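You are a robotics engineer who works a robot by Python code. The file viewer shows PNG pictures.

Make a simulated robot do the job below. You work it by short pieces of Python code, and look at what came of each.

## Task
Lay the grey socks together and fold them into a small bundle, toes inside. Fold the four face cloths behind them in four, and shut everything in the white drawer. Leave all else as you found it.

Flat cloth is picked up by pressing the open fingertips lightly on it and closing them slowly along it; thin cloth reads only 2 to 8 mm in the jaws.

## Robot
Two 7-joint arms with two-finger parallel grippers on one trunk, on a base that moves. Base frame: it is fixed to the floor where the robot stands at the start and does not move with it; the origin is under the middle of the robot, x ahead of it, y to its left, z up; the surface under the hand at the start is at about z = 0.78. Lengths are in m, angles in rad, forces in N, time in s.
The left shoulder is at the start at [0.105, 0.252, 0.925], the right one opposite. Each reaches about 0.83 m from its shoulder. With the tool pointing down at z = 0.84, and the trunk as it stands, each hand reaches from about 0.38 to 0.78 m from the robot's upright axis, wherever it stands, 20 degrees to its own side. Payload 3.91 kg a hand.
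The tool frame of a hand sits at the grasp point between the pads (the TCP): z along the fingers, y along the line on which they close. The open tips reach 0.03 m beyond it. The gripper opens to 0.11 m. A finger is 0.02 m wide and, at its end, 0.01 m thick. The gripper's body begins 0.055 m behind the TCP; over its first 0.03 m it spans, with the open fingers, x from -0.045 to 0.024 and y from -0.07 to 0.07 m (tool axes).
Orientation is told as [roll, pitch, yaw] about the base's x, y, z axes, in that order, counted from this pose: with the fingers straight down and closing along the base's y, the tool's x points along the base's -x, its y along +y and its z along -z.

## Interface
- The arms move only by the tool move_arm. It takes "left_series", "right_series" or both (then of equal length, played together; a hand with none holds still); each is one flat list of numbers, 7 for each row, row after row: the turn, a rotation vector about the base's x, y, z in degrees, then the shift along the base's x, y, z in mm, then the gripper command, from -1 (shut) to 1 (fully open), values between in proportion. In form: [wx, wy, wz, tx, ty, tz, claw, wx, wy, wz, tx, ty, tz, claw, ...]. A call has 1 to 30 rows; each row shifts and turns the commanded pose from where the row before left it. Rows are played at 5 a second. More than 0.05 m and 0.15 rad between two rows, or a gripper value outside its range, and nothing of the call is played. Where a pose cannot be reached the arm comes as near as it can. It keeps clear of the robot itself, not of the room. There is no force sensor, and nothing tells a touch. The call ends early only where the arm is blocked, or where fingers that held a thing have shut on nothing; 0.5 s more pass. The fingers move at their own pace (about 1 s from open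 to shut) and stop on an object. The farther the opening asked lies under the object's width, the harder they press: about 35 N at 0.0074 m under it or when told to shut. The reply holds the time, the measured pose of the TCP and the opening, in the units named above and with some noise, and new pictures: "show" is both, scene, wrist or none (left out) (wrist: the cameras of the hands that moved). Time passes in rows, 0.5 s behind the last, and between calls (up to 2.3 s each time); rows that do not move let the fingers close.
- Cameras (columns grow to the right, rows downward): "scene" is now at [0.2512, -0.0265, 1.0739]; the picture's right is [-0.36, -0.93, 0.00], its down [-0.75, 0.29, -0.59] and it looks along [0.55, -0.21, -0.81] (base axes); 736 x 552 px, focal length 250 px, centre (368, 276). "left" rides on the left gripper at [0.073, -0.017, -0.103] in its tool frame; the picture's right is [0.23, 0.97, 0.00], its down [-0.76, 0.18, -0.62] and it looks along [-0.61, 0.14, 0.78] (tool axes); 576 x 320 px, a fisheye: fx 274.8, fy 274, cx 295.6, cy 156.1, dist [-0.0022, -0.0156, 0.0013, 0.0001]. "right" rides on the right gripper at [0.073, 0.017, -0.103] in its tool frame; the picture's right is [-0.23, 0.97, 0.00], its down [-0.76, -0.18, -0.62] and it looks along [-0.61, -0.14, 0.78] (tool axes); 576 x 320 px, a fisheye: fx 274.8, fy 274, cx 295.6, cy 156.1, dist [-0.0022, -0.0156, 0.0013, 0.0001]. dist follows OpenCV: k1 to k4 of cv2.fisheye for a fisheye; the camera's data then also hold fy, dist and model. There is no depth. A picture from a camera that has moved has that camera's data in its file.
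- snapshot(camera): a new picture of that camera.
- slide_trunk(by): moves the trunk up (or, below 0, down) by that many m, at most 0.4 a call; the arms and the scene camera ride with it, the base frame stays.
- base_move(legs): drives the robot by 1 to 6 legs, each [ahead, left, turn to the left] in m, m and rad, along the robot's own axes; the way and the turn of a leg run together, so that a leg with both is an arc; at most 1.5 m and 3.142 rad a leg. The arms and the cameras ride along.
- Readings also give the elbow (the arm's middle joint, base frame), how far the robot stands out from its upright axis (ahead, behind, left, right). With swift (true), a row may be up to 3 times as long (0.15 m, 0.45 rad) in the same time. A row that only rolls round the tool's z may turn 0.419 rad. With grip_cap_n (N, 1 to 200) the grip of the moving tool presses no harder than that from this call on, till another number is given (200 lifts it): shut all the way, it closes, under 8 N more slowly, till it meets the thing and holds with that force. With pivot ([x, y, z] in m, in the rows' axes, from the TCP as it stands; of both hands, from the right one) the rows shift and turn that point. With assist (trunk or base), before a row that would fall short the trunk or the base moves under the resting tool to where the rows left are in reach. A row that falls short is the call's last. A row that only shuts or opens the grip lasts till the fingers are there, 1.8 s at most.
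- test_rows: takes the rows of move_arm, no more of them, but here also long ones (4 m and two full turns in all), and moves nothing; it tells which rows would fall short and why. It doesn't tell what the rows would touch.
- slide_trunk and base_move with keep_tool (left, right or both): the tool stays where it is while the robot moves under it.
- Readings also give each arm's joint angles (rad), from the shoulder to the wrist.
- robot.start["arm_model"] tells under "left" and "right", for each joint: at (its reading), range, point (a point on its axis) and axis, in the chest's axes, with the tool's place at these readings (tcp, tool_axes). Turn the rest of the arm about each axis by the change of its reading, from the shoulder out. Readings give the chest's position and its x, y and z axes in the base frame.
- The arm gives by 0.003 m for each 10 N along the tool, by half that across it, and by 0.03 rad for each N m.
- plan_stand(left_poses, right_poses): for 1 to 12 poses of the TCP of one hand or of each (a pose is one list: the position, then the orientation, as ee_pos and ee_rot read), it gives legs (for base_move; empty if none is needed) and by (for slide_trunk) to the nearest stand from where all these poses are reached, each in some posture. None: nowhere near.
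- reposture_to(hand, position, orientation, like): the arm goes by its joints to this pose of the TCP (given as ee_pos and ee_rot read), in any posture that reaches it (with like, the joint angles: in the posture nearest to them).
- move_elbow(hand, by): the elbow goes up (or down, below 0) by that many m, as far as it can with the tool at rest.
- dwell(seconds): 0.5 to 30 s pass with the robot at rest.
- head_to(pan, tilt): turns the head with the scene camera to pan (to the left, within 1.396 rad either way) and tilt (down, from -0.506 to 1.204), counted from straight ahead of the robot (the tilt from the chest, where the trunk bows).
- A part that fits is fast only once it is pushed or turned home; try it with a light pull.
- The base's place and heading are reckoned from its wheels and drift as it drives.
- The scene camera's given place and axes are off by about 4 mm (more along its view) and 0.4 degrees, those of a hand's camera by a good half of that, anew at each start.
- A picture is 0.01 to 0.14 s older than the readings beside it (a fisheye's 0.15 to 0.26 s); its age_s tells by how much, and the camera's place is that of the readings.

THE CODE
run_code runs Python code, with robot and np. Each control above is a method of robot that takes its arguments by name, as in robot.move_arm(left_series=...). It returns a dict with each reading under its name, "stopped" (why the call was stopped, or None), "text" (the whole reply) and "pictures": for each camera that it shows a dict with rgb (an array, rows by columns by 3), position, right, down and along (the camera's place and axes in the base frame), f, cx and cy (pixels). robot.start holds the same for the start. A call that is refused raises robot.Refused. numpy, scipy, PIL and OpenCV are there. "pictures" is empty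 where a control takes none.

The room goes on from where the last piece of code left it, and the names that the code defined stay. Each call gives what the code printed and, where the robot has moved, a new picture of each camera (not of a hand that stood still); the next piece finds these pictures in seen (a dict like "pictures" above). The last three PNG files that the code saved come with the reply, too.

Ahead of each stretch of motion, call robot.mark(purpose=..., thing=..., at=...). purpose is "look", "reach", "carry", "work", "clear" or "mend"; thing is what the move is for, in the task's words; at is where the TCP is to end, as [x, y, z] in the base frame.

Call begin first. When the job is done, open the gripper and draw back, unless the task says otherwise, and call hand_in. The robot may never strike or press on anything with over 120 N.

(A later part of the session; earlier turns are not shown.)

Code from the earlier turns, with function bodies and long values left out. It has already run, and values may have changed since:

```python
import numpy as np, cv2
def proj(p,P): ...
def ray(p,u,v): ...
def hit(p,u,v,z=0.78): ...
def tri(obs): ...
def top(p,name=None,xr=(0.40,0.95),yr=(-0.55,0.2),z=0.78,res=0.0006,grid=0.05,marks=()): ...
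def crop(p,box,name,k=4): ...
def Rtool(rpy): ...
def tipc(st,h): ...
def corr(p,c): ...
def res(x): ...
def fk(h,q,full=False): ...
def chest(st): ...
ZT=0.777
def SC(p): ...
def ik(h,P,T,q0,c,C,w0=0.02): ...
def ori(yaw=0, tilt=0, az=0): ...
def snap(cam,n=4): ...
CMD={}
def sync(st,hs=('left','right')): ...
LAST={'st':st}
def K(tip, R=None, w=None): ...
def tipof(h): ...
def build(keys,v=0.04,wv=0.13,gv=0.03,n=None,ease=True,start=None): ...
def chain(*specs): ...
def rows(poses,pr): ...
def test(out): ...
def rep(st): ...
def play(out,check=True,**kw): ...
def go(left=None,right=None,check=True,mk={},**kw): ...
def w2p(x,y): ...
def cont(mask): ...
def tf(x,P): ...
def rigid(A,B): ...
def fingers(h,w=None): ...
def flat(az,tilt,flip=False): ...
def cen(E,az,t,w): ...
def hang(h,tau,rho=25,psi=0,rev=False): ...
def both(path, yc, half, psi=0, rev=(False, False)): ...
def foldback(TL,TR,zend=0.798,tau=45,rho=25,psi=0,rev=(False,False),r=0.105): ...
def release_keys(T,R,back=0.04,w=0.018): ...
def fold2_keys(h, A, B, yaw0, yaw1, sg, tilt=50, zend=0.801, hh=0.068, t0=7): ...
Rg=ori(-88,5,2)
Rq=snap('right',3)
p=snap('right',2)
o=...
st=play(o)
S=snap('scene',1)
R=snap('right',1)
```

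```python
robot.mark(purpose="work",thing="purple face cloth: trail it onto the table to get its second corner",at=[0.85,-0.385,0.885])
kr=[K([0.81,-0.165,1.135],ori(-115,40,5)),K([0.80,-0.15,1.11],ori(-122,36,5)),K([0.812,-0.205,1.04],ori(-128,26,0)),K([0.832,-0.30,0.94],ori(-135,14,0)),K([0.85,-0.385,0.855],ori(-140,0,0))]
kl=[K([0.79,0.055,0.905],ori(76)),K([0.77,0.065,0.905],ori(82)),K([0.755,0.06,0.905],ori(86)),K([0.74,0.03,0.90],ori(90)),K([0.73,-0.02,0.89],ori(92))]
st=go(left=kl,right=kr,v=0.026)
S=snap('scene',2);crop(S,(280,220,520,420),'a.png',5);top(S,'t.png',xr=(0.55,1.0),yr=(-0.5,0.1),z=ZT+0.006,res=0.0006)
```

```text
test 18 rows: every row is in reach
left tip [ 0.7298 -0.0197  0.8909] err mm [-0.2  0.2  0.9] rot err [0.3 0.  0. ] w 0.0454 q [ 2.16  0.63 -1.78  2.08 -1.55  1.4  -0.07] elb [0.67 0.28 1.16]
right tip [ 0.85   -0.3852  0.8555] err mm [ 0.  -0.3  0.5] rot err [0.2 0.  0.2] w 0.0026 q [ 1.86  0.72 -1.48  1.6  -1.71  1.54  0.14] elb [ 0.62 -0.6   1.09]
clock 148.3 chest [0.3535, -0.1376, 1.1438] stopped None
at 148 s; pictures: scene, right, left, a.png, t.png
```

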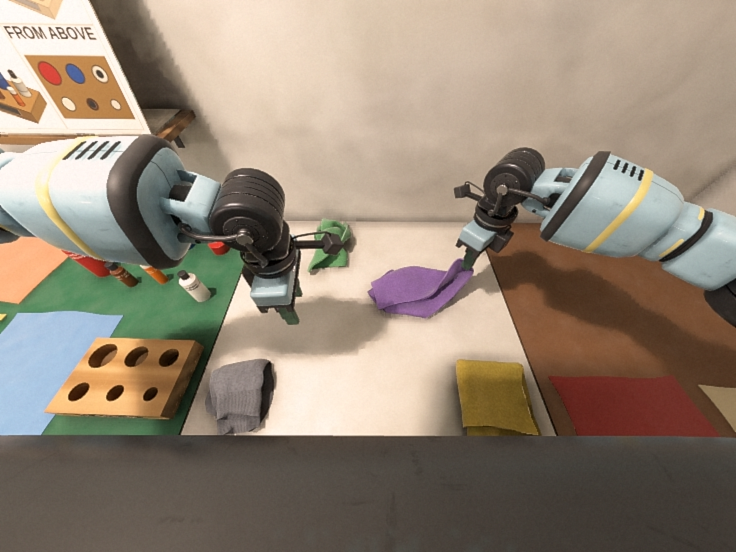

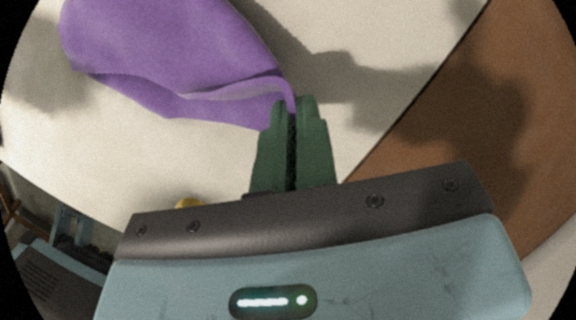

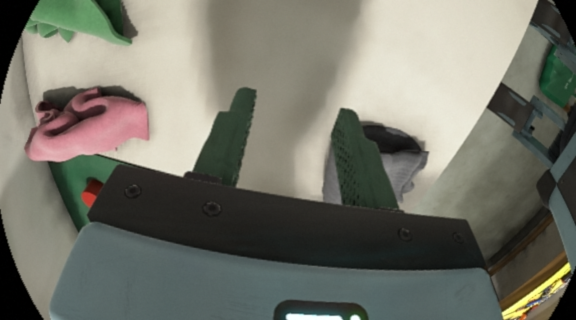

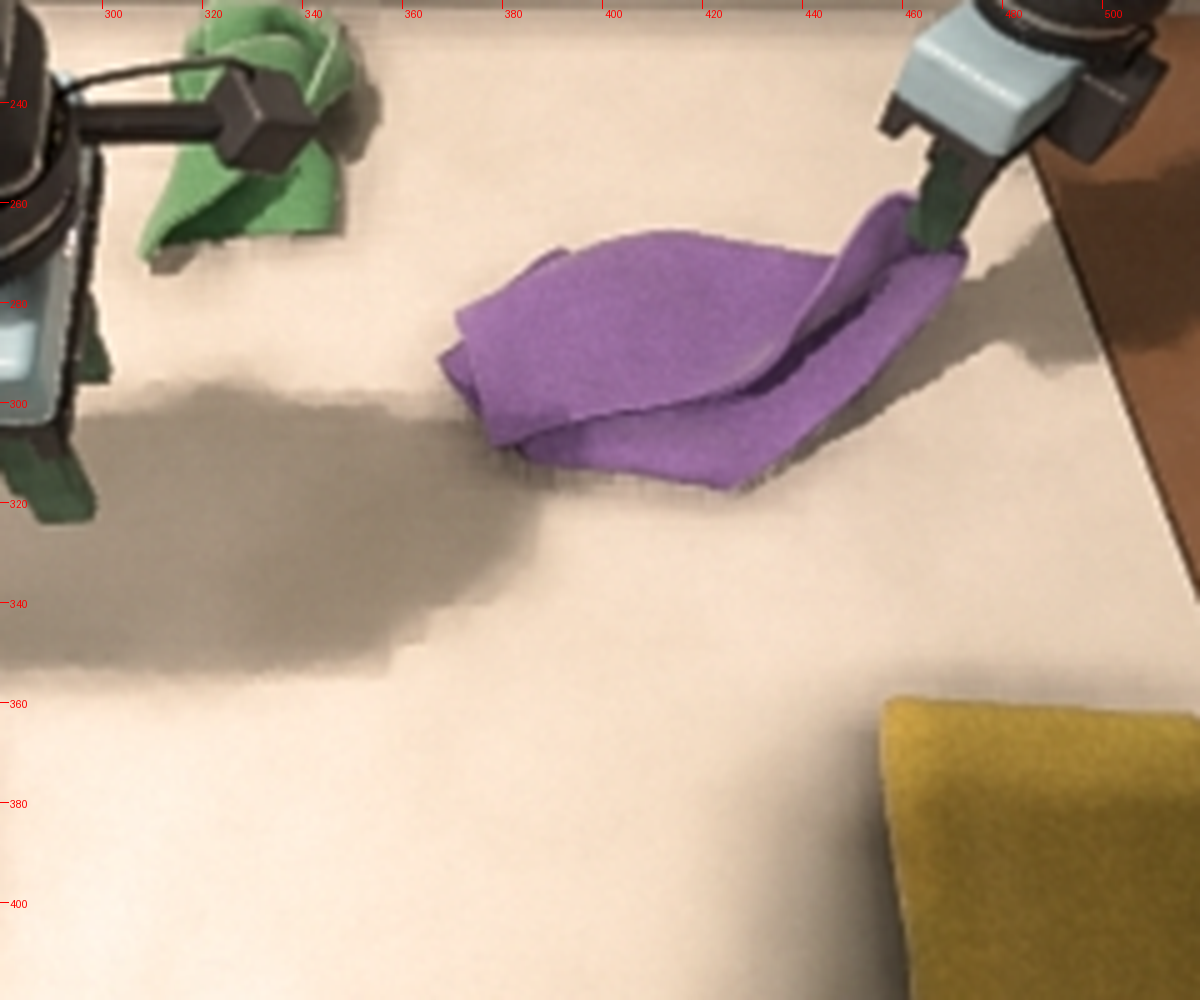

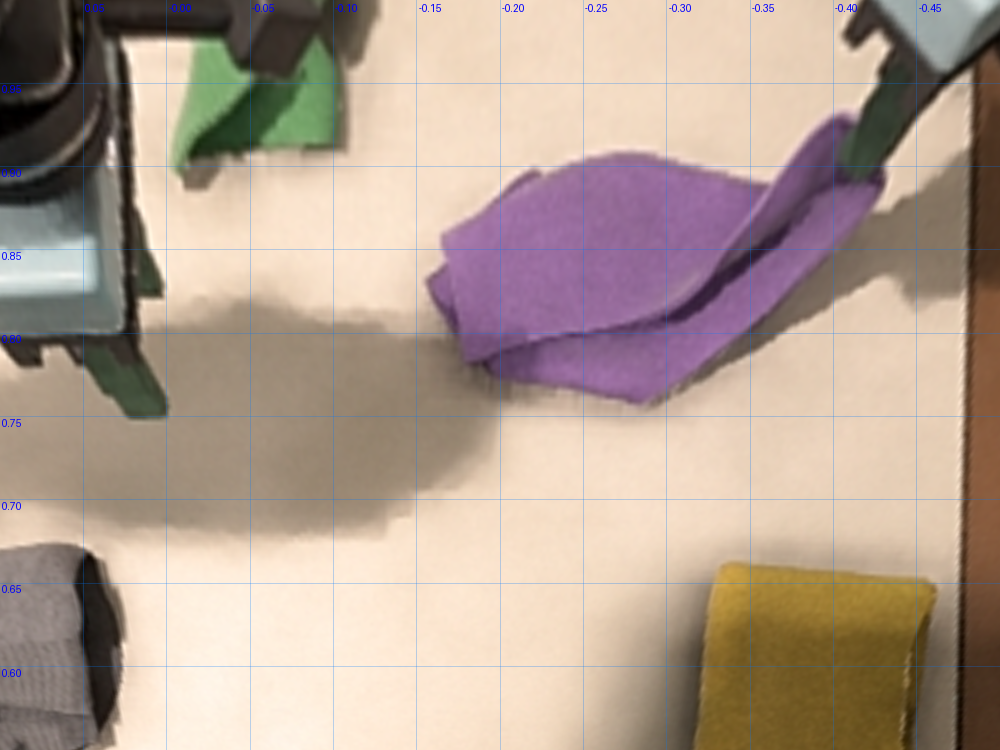

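```python
robot.mark(purpose="reach",thing="purple face cloth, second corner",at=[0.78,-0.18,0.82])
st=go(left=[K([0.745,-0.11,0.86],ori(70,15,-35),0.05),K([0.762,-0.162,0.832],ori(55,30,-35),0.05)])
Lq=snap('left',3);crop(Lq,(150,0,400,200),'a.png',5)
Rq=snap('right',3);crop(Rq,(40,0,220,130),'b.png',6)
```

```text
test 8 rows: every row is in reach
left tip [ 0.7607 -0.1619  0.8324] err mm [-1.3  0.1  0.4] rot err [ 0.  -0.1  0. ] w 0.0483 q [ 2.    0.36 -1.9   2.07 -2.31  1.13 -0.21] elb [0.7  0.19 1.11]
right tip [ 0.8501 -0.3849  0.856 ] err mm [0.1 0.1 1. ] rot err [ 0.1 -0.   0.3] w 0.0026 q [ 1.85  0.72 -1.48  1.6  -1.71  1.54  0.14] elb [ 0.62 -0.6   1.09]
clock 150.3 chest [0.3531, -0.1377, 1.145] stopped None
at 150 s; pictures: scene, left, a.png, b.png
```

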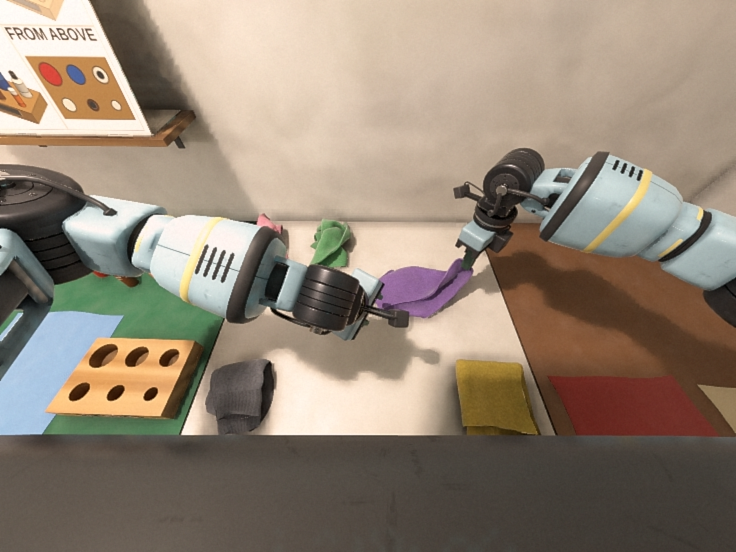

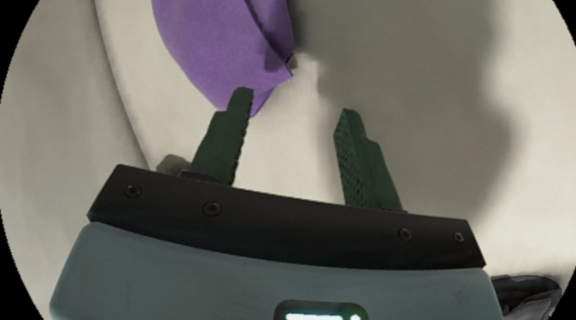

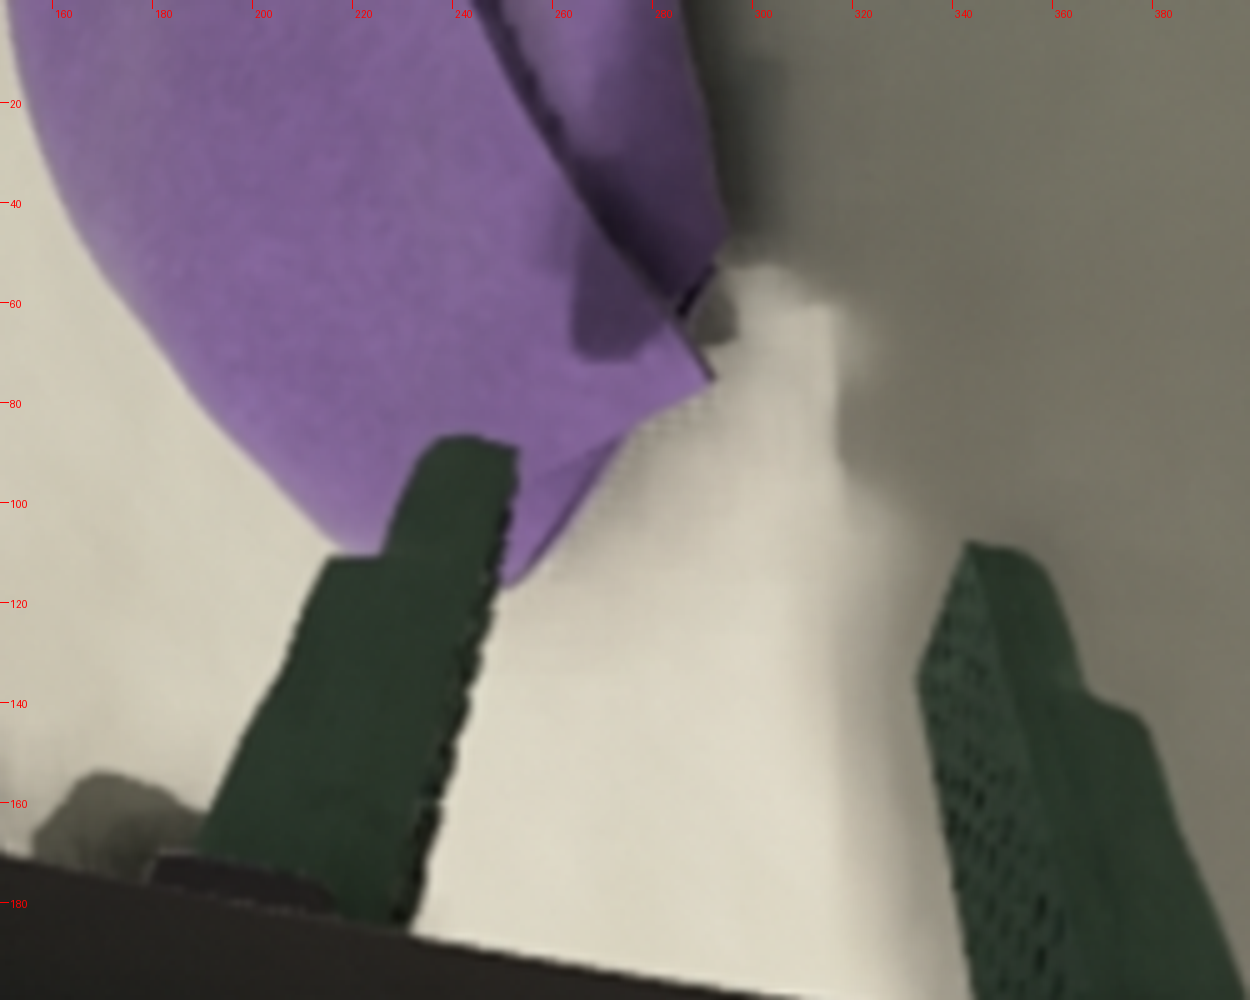

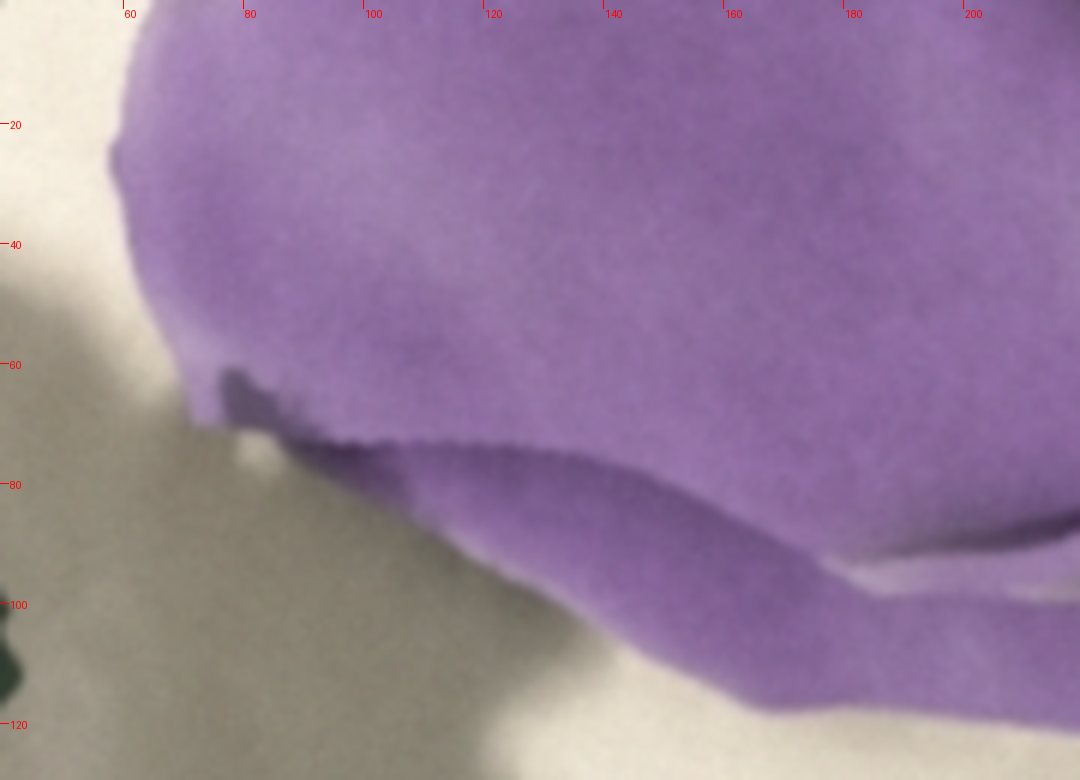

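```python
print(tri([(Lq,292.5,75.5),(Rq,71.5,70.5),(S,378.5,308.7)]))
print(tri([(Lq,292.5,75.5),(Rq,71.5,70.5)]))
print(tri([(Lq,292.5,75.5),(S,378.5,308.7)]))
for uv in[(295,47),(285,63),(274,85),(253,117)]: print(uv,hit(Lq,*uv,ZT+0.008).round(4))
print('hem',tri([(Lq,255,20),(Rq,130,73)]))
```

```text
(array([ 0.77660286, -0.181633  ,  0.7939996 ]), [array([ 3.1, -4.2]), array([-3.9, -2.9]), array([1. , 0.1])])
(array([ 0.77658772, -0.1831473 ,  0.79475992]), [array([ 2. , -6.1]), array([-3.3, -2.1])])
(array([ 0.77390515, -0.17948725,  0.80156811]), [array([1.8, 0.3]), array([ 0.2, -0.5])])
(295, 47) [ 0.7766 -0.1981  0.785 ]
(285, 63) [ 0.7888 -0.1891  0.785 ]
(274, 85) [ 0.8046 -0.1752  0.785 ]
(253, 117) [ 0.8369 -0.1533  0.785 ]
hem (array([ 0.79487241, -0.23964771,  0.78477487]), [array([  2.9, -17.2]), array([-10.5,  -9.1])])
at 150 s; pictures: none, as the robot has not moved
```

```python
C2=np.array([0.775,-0.180]);az=-35;a=np.array([np.cos(np.radians(az)),np.sin(np.radians(az))]);tl=33;w=0.046
Rg=ori(55,tl,az)
st=go(left=[K(cen([*(C2-0.014*a),0.795],az,tl,w),Rg,w),K(cen([*(C2-0.008*a),0.787],az,tl,w)),K(cen([*(C2+0.010*a),0.787],az,tl,w))],v=0.011)
Lq=snap('left',3);crop(Lq,(150,0,400,200),'a.png',5)
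```

```text
test 7 rows: every row is in reach
left tip [ 0.7987 -0.1967  0.8004] err mm [-0.4  0.   0.9] rot err [ 0.2 -0.1  0.1] w 0.0454 q [ 1.94  0.26 -1.92  1.87 -2.38  1.04 -0.23] elb [0.71 0.16 1.09]
right tip [ 0.85   -0.3848  0.856 ] err mm [0.  0.1 1. ] rot err [ 0.1 -0.1  0.2] w 0.0026 q [ 1.86  0.72 -1.48  1.6  -1.71  1.54  0.14] elb [ 0.62 -0.59  1.09]
clock 152.2 chest [0.3536, -0.1377, 1.143] stopped None
at 152 s; pictures: scene, left, a.png
```

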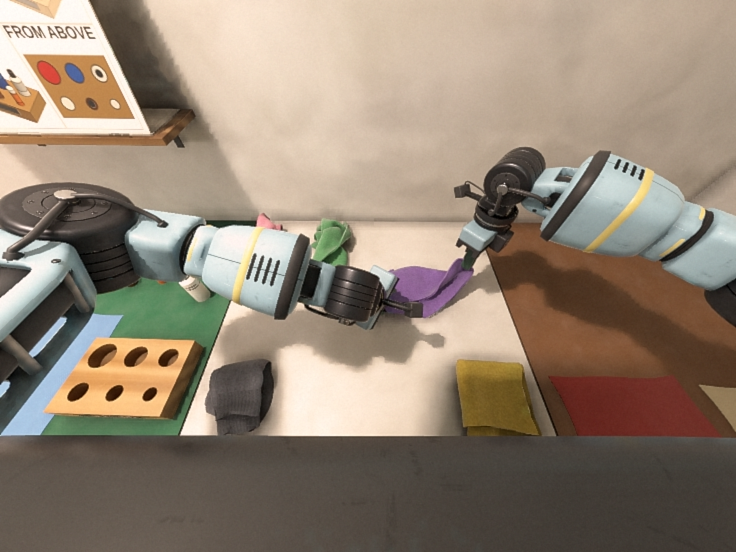

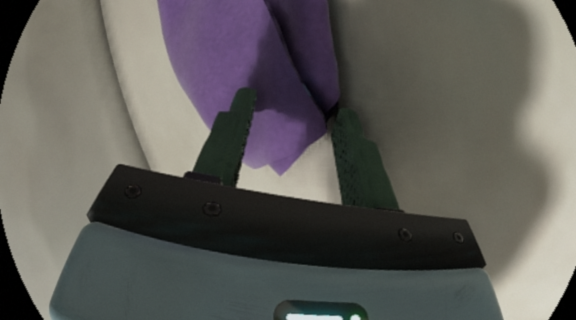

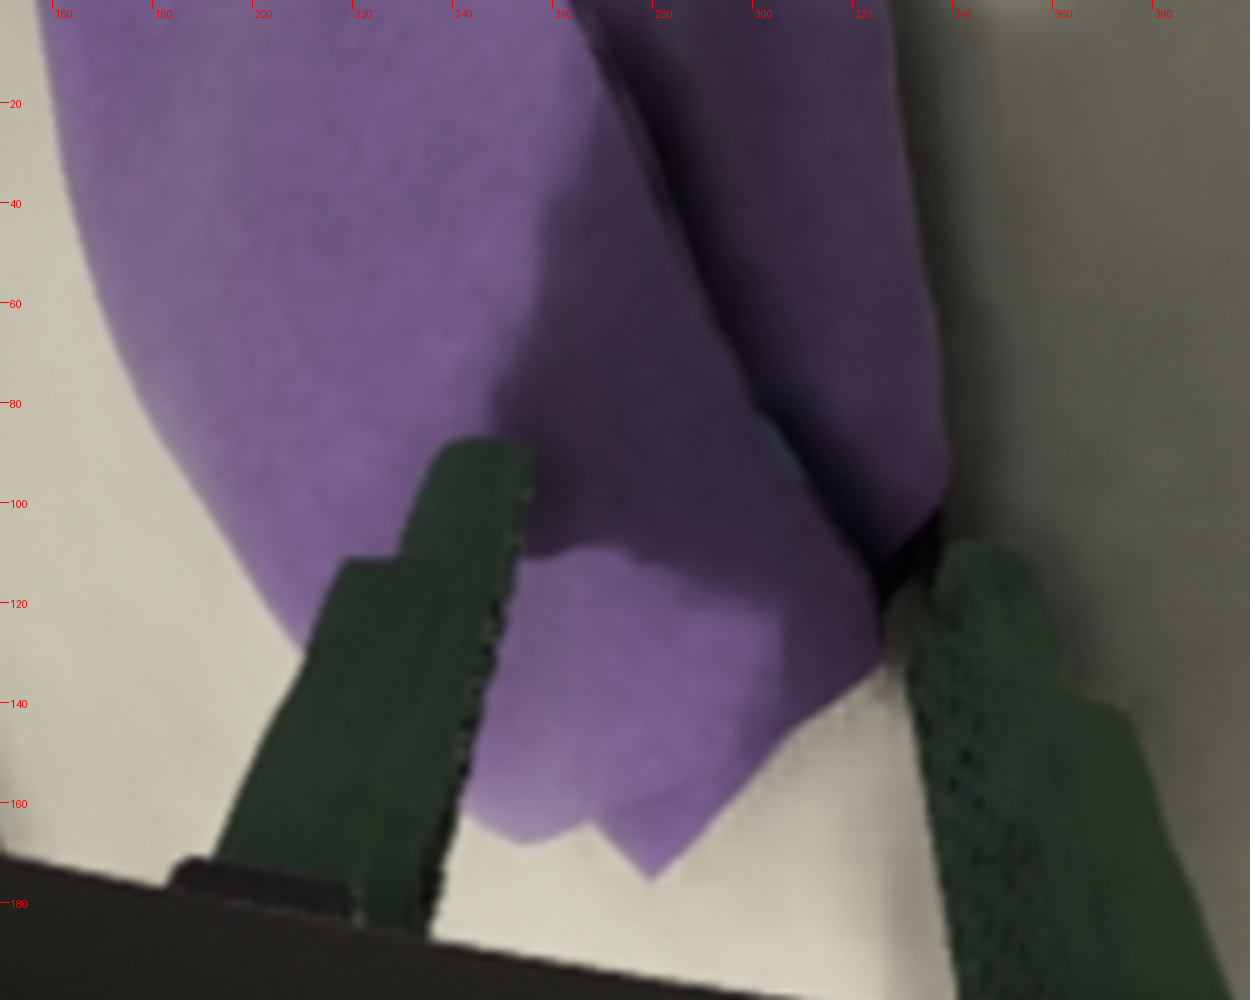

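```python
Rq2=snap('right',3);crop(Rq2,(40,0,220,130),'b.png',6)
def toolxy(h,p,u,v,xs=(-0.01,0,0.01)):
    st=LAST['st'];P=np.array(st[h+'_ee_pos']);R=Rtool(st[h+'_ee_rot']);o=R.T@(p['position']-P);d=R.T@ray(p,u,v)
    for x in xs:
        q=o+d*(x-o[0])/d[0];print('  tool x,y,depth in jaws mm',np.round([q[0]*1000,q[1]*1000,(0.03-q[2])*1000],1),'world',(P+R@q).round(4))
toolxy('left',Lq,326,132,(-0.015,-0.01,-0.005,0,0.005))
```

```text
tool x,y,depth in jaws mm [-15.   23.3 -11.5] world [ 0.7964 -0.1767  0.7782]
  tool x,y,depth in jaws mm [-10.   21.1  -3.4] world [ 0.7914 -0.1794  0.7862]
  tool x,y,depth in jaws mm [-5.  18.8  4.8] world [ 0.7865 -0.182   0.7942]
  tool x,y,depth in jaws mm [ 0.  16.5 12.9] world [ 0.7815 -0.1847  0.8022]
  tool x,y,depth in jaws mm [ 5.  14.3 21. ] world [ 0.7766 -0.1874  0.8103]
at 152 s; pictures: b.png
```

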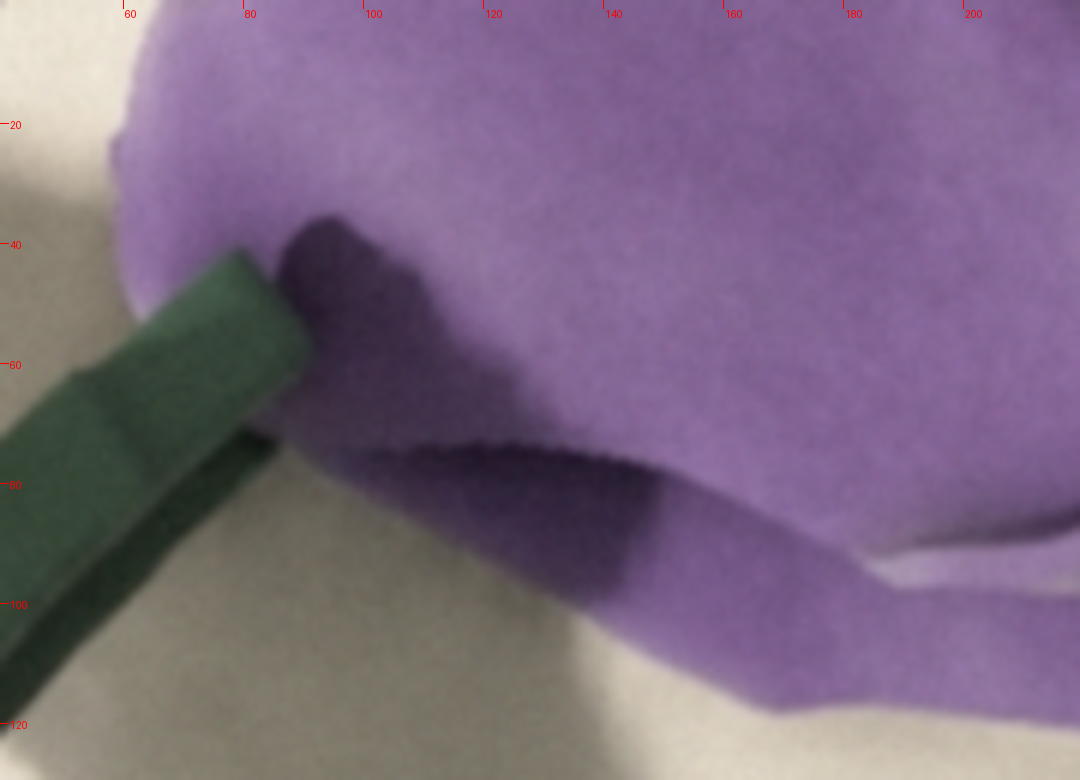

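```python
robot.mark(purpose="work",thing="purple face cloth, second corner",at=[0.79,-0.187,0.83])
E0=C2+0.010*a+np.array([0.0012,0.0016])
st=go(left=[K(cen([*(E0+0.013*a),0.788],az,tl,0.033),None,0.033),K(cen([*(E0+0.017*a),0.797],az,tl,0.018),None,0.018),K([*(E0+0.021*a),0.806],None,0.0)],gv=0.008,ease=False,check=False)
Lq=snap('left',3);crop(Lq,(150,0,400,200),'a.png',5)
```

```text
left tip [ 0.801  -0.1961  0.8069] err mm [-0.6  0.   0.9] rot err [ 0.1 -0.1  0. ] w 0.0086 q [ 1.95  0.26 -1.91  1.87 -2.36  1.04 -0.25] elb [0.71 0.16 1.09]
right tip [ 0.85   -0.3849  0.856 ] err mm [0. 0. 1.] rot err [ 0.1 -0.1  0.2] w 0.0026 q [ 1.86  0.72 -1.48  1.6  -1.71  1.54  0.14] elb [ 0.62 -0.59  1.09]
clock 153.6 chest [0.3536, -0.1378, 1.143] stopped None
at 154 s; pictures: scene, left, a.png
```

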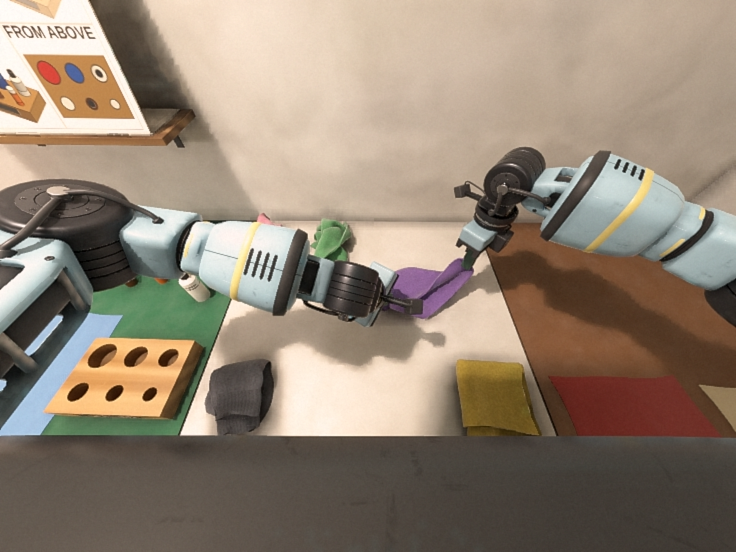

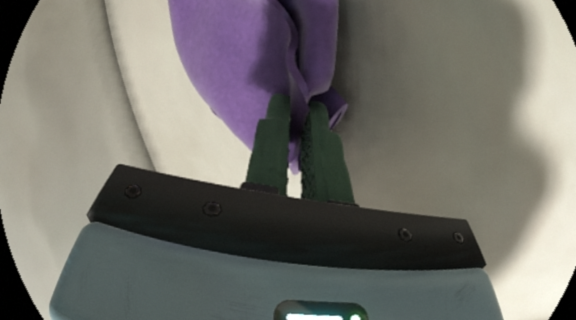

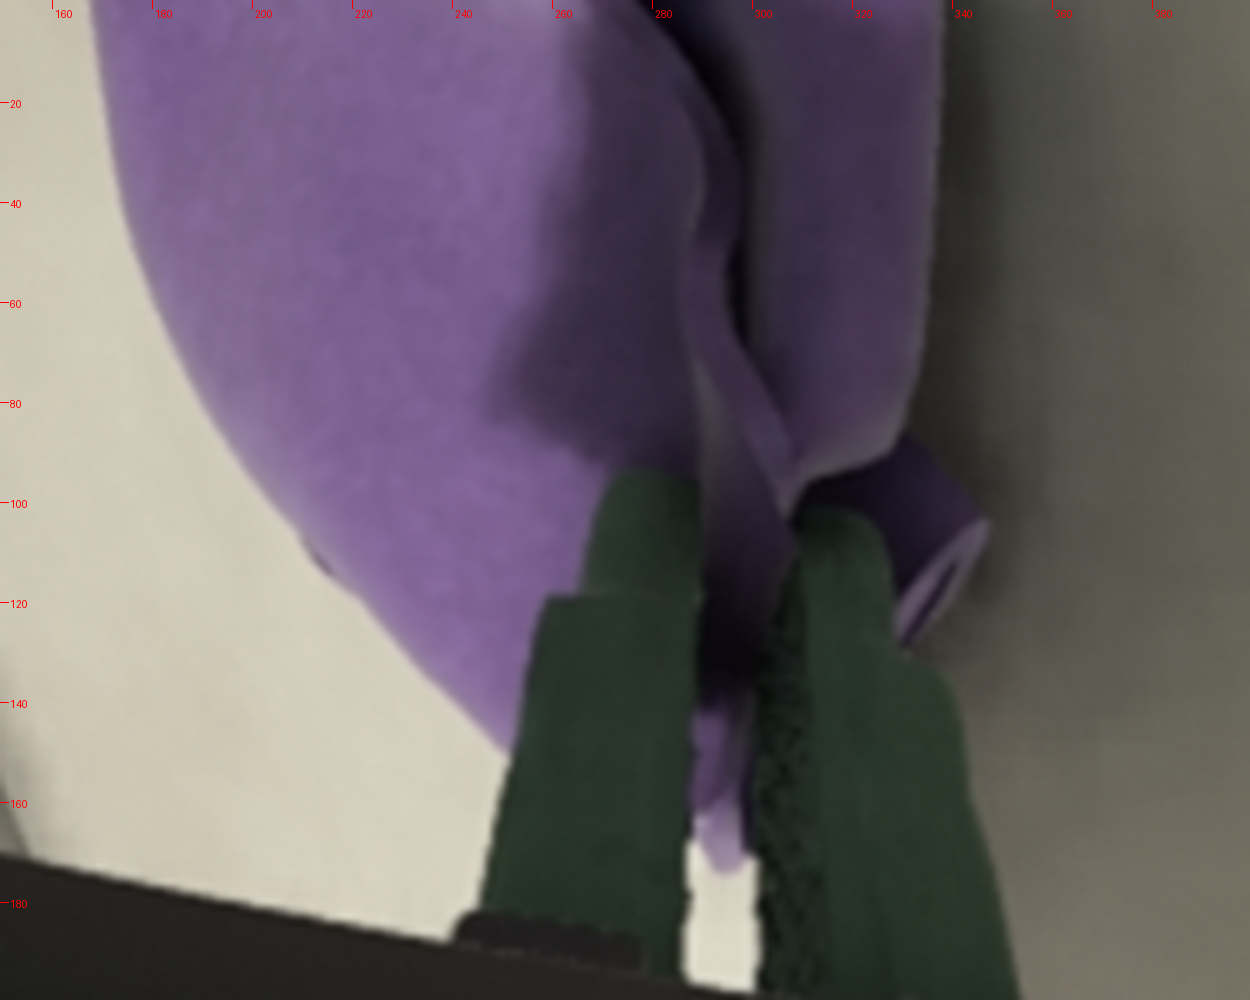

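```python
robot.mark(purpose="work",thing="purple face cloth: lift and spread by two corners",at=[0.76,-0.21,1.08])
st=go(left=[K([0.795,-0.188,0.84],ori(60,28,-40)),K([0.785,-0.185,0.885],hang('left',15,22,-5))],right=[K([0.845,-0.388,0.875],ori(-130)),K([0.835,-0.39,0.905],ori(-118,6,60))],v=0.02)
Lq=snap('left',2);crop(Lq,(150,0,400,200),'a.png',4)
Rq=snap('right',2);crop(Rq,(40,0,340,200),'b.png',4)
S=snap('scene',2);crop(S,(330,200,530,380),'c.png',5)
```

```text
test 7 rows: every row is in reach
left tip [ 0.7846 -0.1857  0.886 ] err mm [-0.3 -0.7  1. ] rot err [ 0.   0.1 -0.2] w 0.0083 q [ 2.    0.39 -1.68  1.9  -1.87  1.05 -0.1 ] elb [0.7  0.2  1.12]
right tip [ 0.835  -0.3895  0.9059] err mm [0.1 0.5 0.9] rot err [-0.   0.1  0.1] w 0.0026 q [ 1.9   0.83 -1.41  1.73 -1.63  1.54 -0.22] elb [ 0.6  -0.62  1.11]
clock 155.8 chest [0.3536, -0.1379, 1.1434] stopped None
at 156 s; pictures: scene, right, left, a.png, b.png, c.png
```

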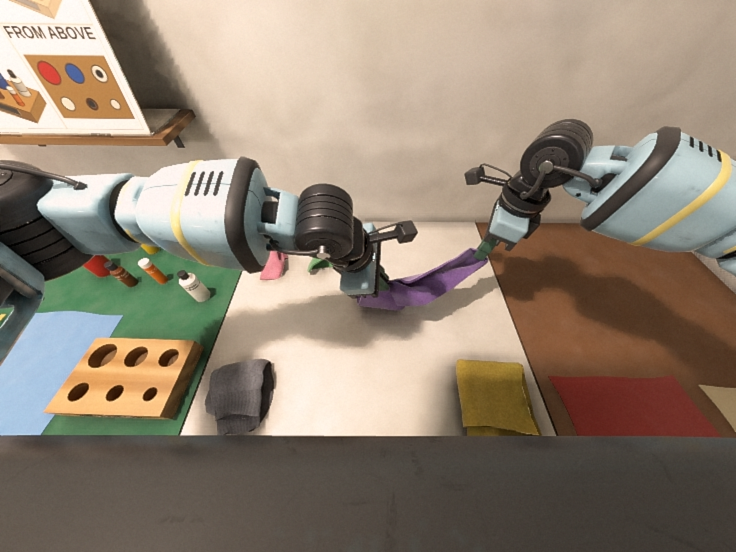

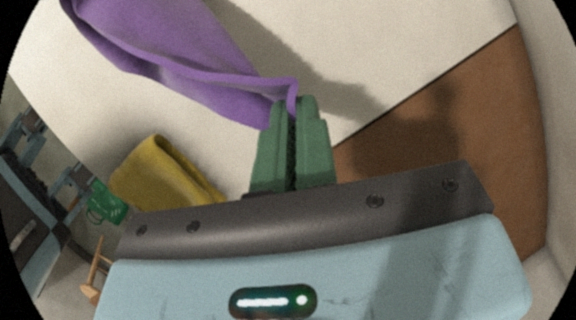

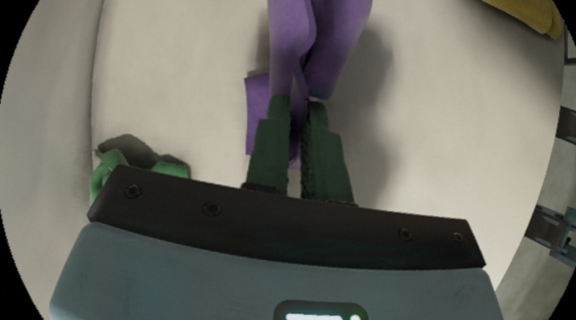

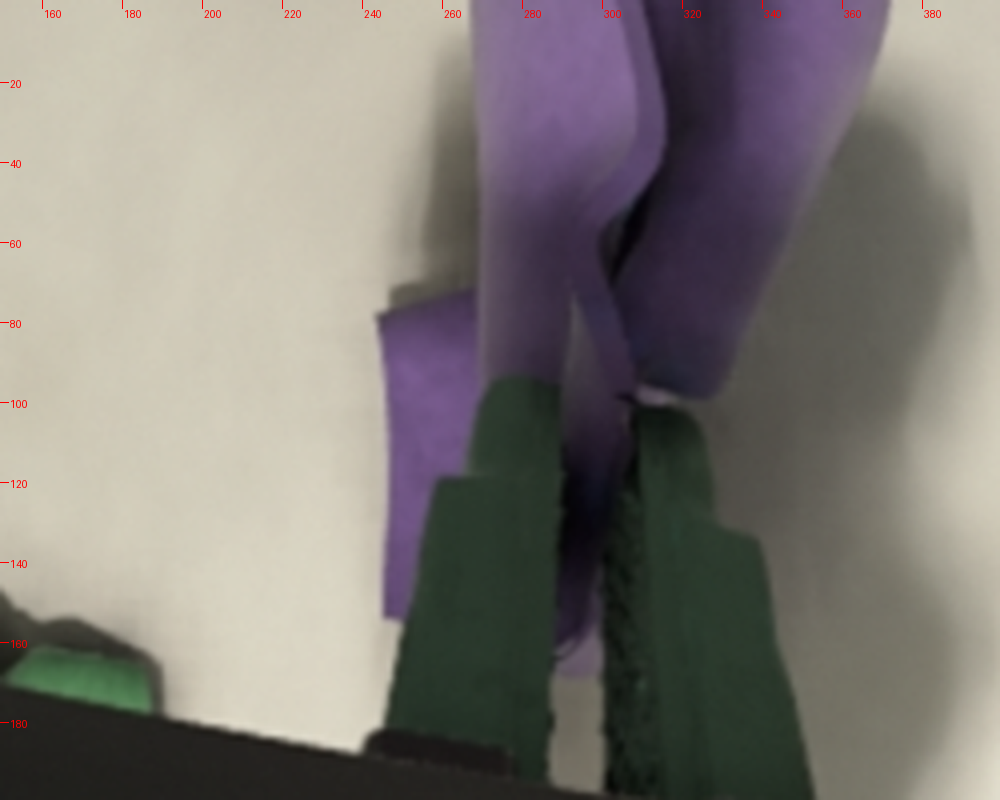

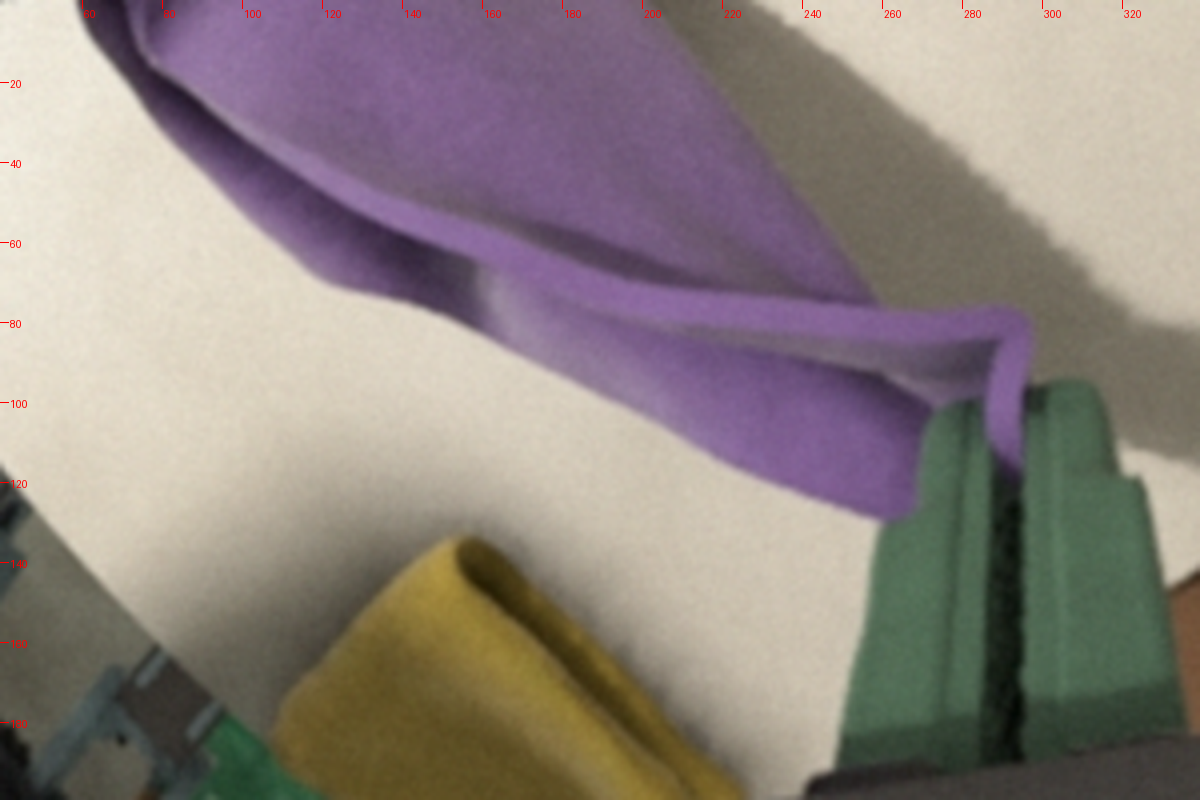

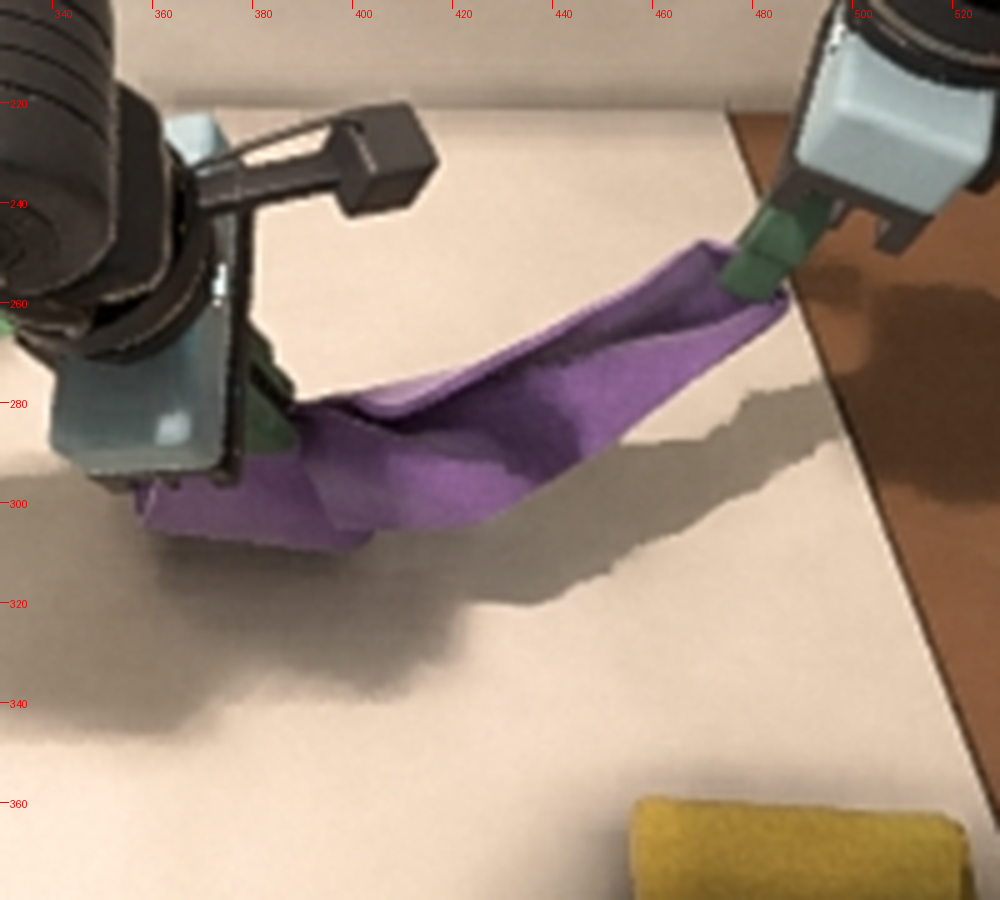

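```python
robot.mark(purpose="mend",thing="purple face cloth: a lower fold was caught with the corner",at=[0.75,-0.17,0.86])
o=chain((dict(left=[K([0.765,-0.19,0.828],ori(60,30,-35))],right=[K([0.84,-0.387,0.865],ori(-135))]),dict(v=0.02)),
        (dict(left=[K([0.762,-0.188,0.832],None,0.036),K([0.748,-0.175,0.85],ori(60,18,-35),0.036)]),dict(v=0.012,gv=0.015,ease=False)))
st=play(o)
Lq=snap('left',2);crop(Lq,(120,0,400,200),'a.png',4)
Rq=snap('right',2);crop(Rq,(40,0,240,150),'b.png',5)
S=snap('scene',2);crop(S,(330,220,530,380),'c.png',5)
```

```text
test 10 rows: every row is in reach
left tip [ 0.7473 -0.1751  0.8506] err mm [-0.7 -0.2  0.7] rot err [0.2 0.  0.1] w 0.0362 q [ 2.08  0.26 -1.84  1.96 -1.94  1.2  -0.27] elb [0.71 0.16 1.14]
right tip [ 0.8401 -0.3873  0.8657] err mm [ 0.1 -0.2  0.7] rot err [-0.2 -0.   0. ] w 0.0026 q [ 1.87  0.75 -1.46  1.65 -1.7   1.57  0.08] elb [ 0.62 -0.6   1.09]
clock 158.5 chest [0.3534, -0.1377, 1.1433] stopped None
at 159 s; pictures: scene, right, left, a.png, b.png, c.png
```

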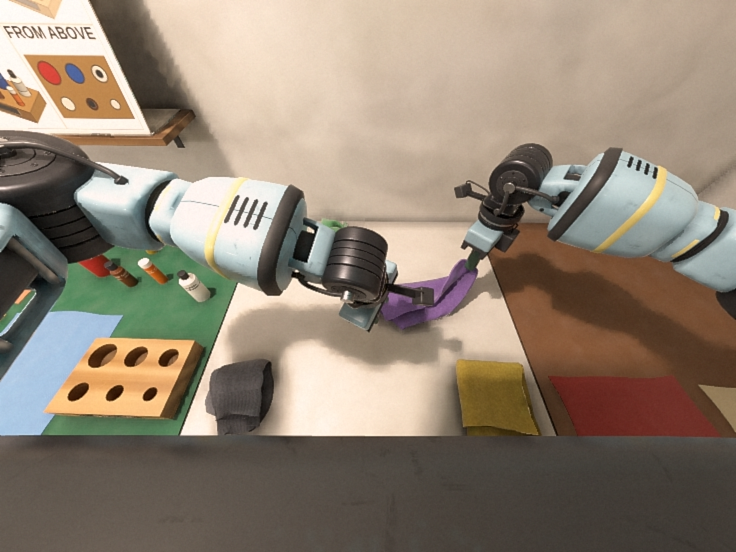

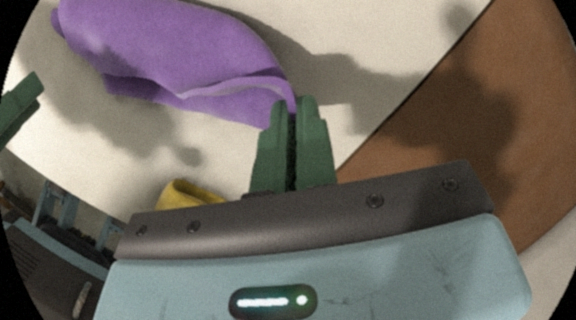

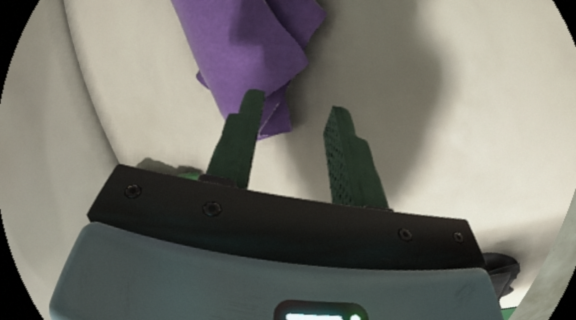

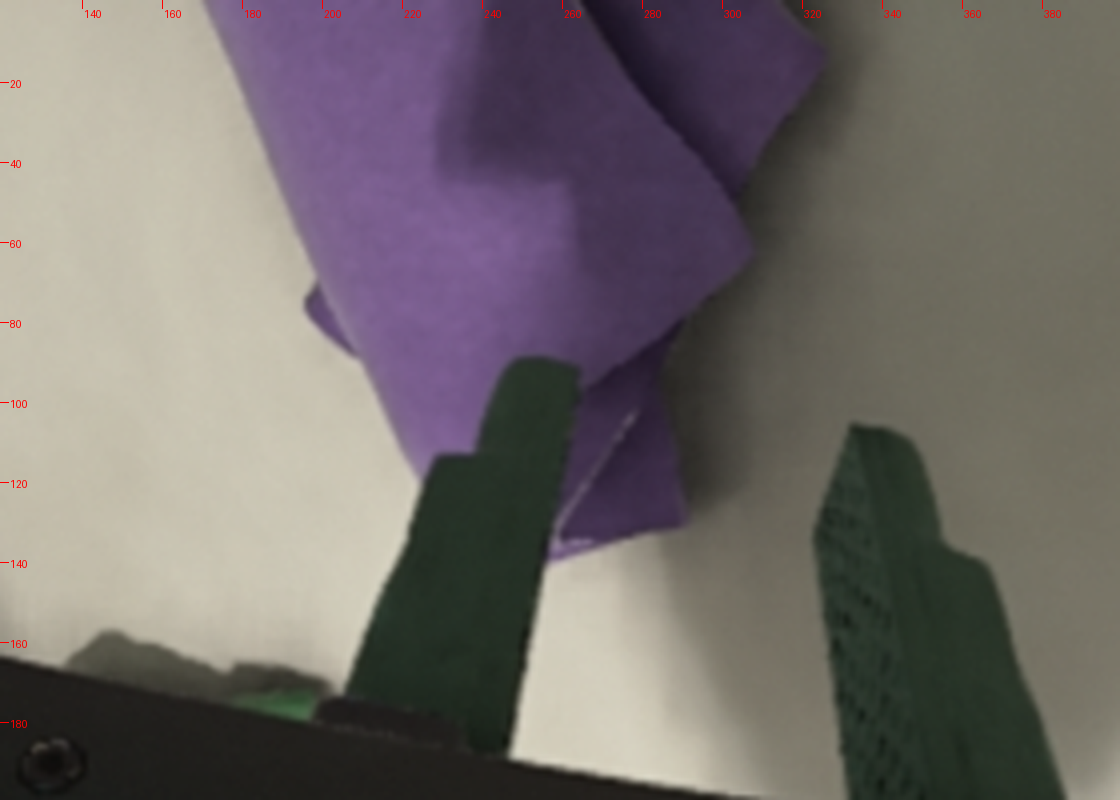

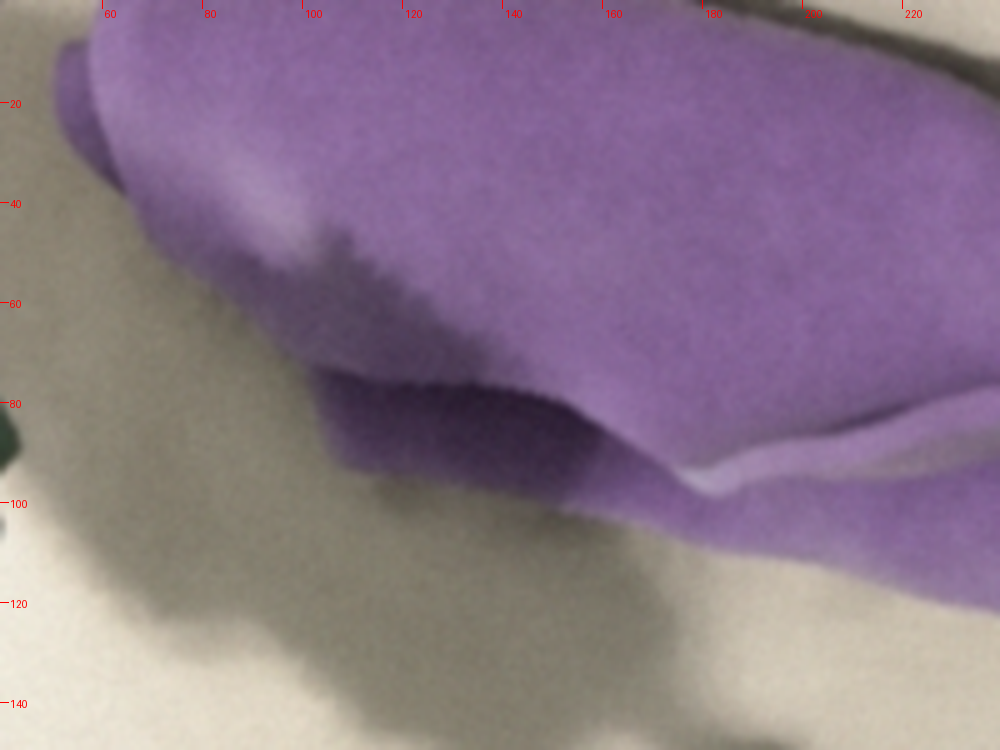

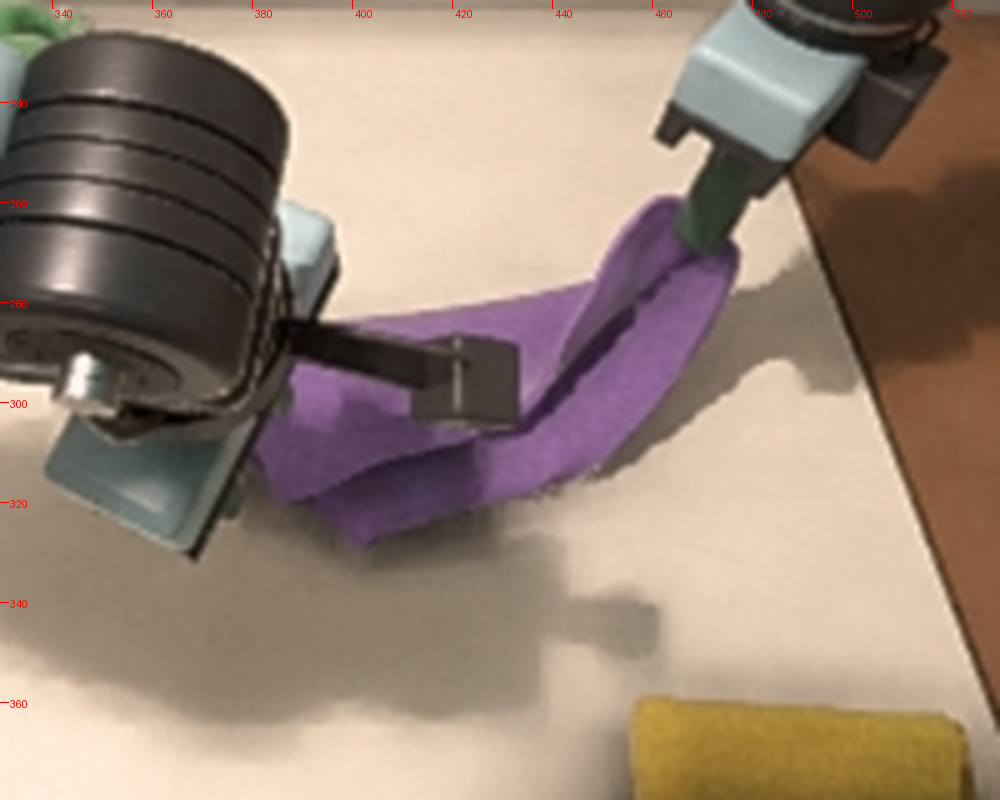

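```python
print('top',tri([(Lq,308.5,62),(S,386.5,320)]),tri([(Lq,308.5,62),(Rq,69,47)]))
print('second',tri([(Lq,326,13),(S,402,329)]),tri([(Lq,326,13),(Rq,108,94)]))
print('tail',hit(Lq,291,130,ZT+0.005),hit(Lq,196,76,ZT+0.005))
def gam(p,g=0.55):
    q=dict(p);q['rgb']=(255*(p['rgb']/255.)**g).astype(np.uint8);return q
Lq=snap('left',8);crop(gam(Lq),(170,0,360,160),'a.png',7)
Rq=snap('right',8);crop(gam(Rq,0.7),(40,0,320,150),'b.png',5)
```

```text
top (array([ 0.74714572, -0.19420162,  0.7993492 ]), [array([ 1.6, -1.8]), array([-0.5, -0.6])]) (array([ 0.75773454, -0.18411427,  0.78613798]), [array([-3.9,  9.7]), array([5. , 4.9])])
second (array([ 0.72838024, -0.22589158,  0.79176787]), [array([ 0.9, -2.8]), array([-0.9, -0.5])]) (array([ 0.72868752, -0.22959842,  0.78153092]), [array([ 1.9, -7.9]), array([-3.9, -4. ])])
tail [ 0.78484234 -0.1352316   0.782     ] [ 0.86178226 -0.20334221  0.782     ]
at 159 s; pictures: a.png, b.png
```

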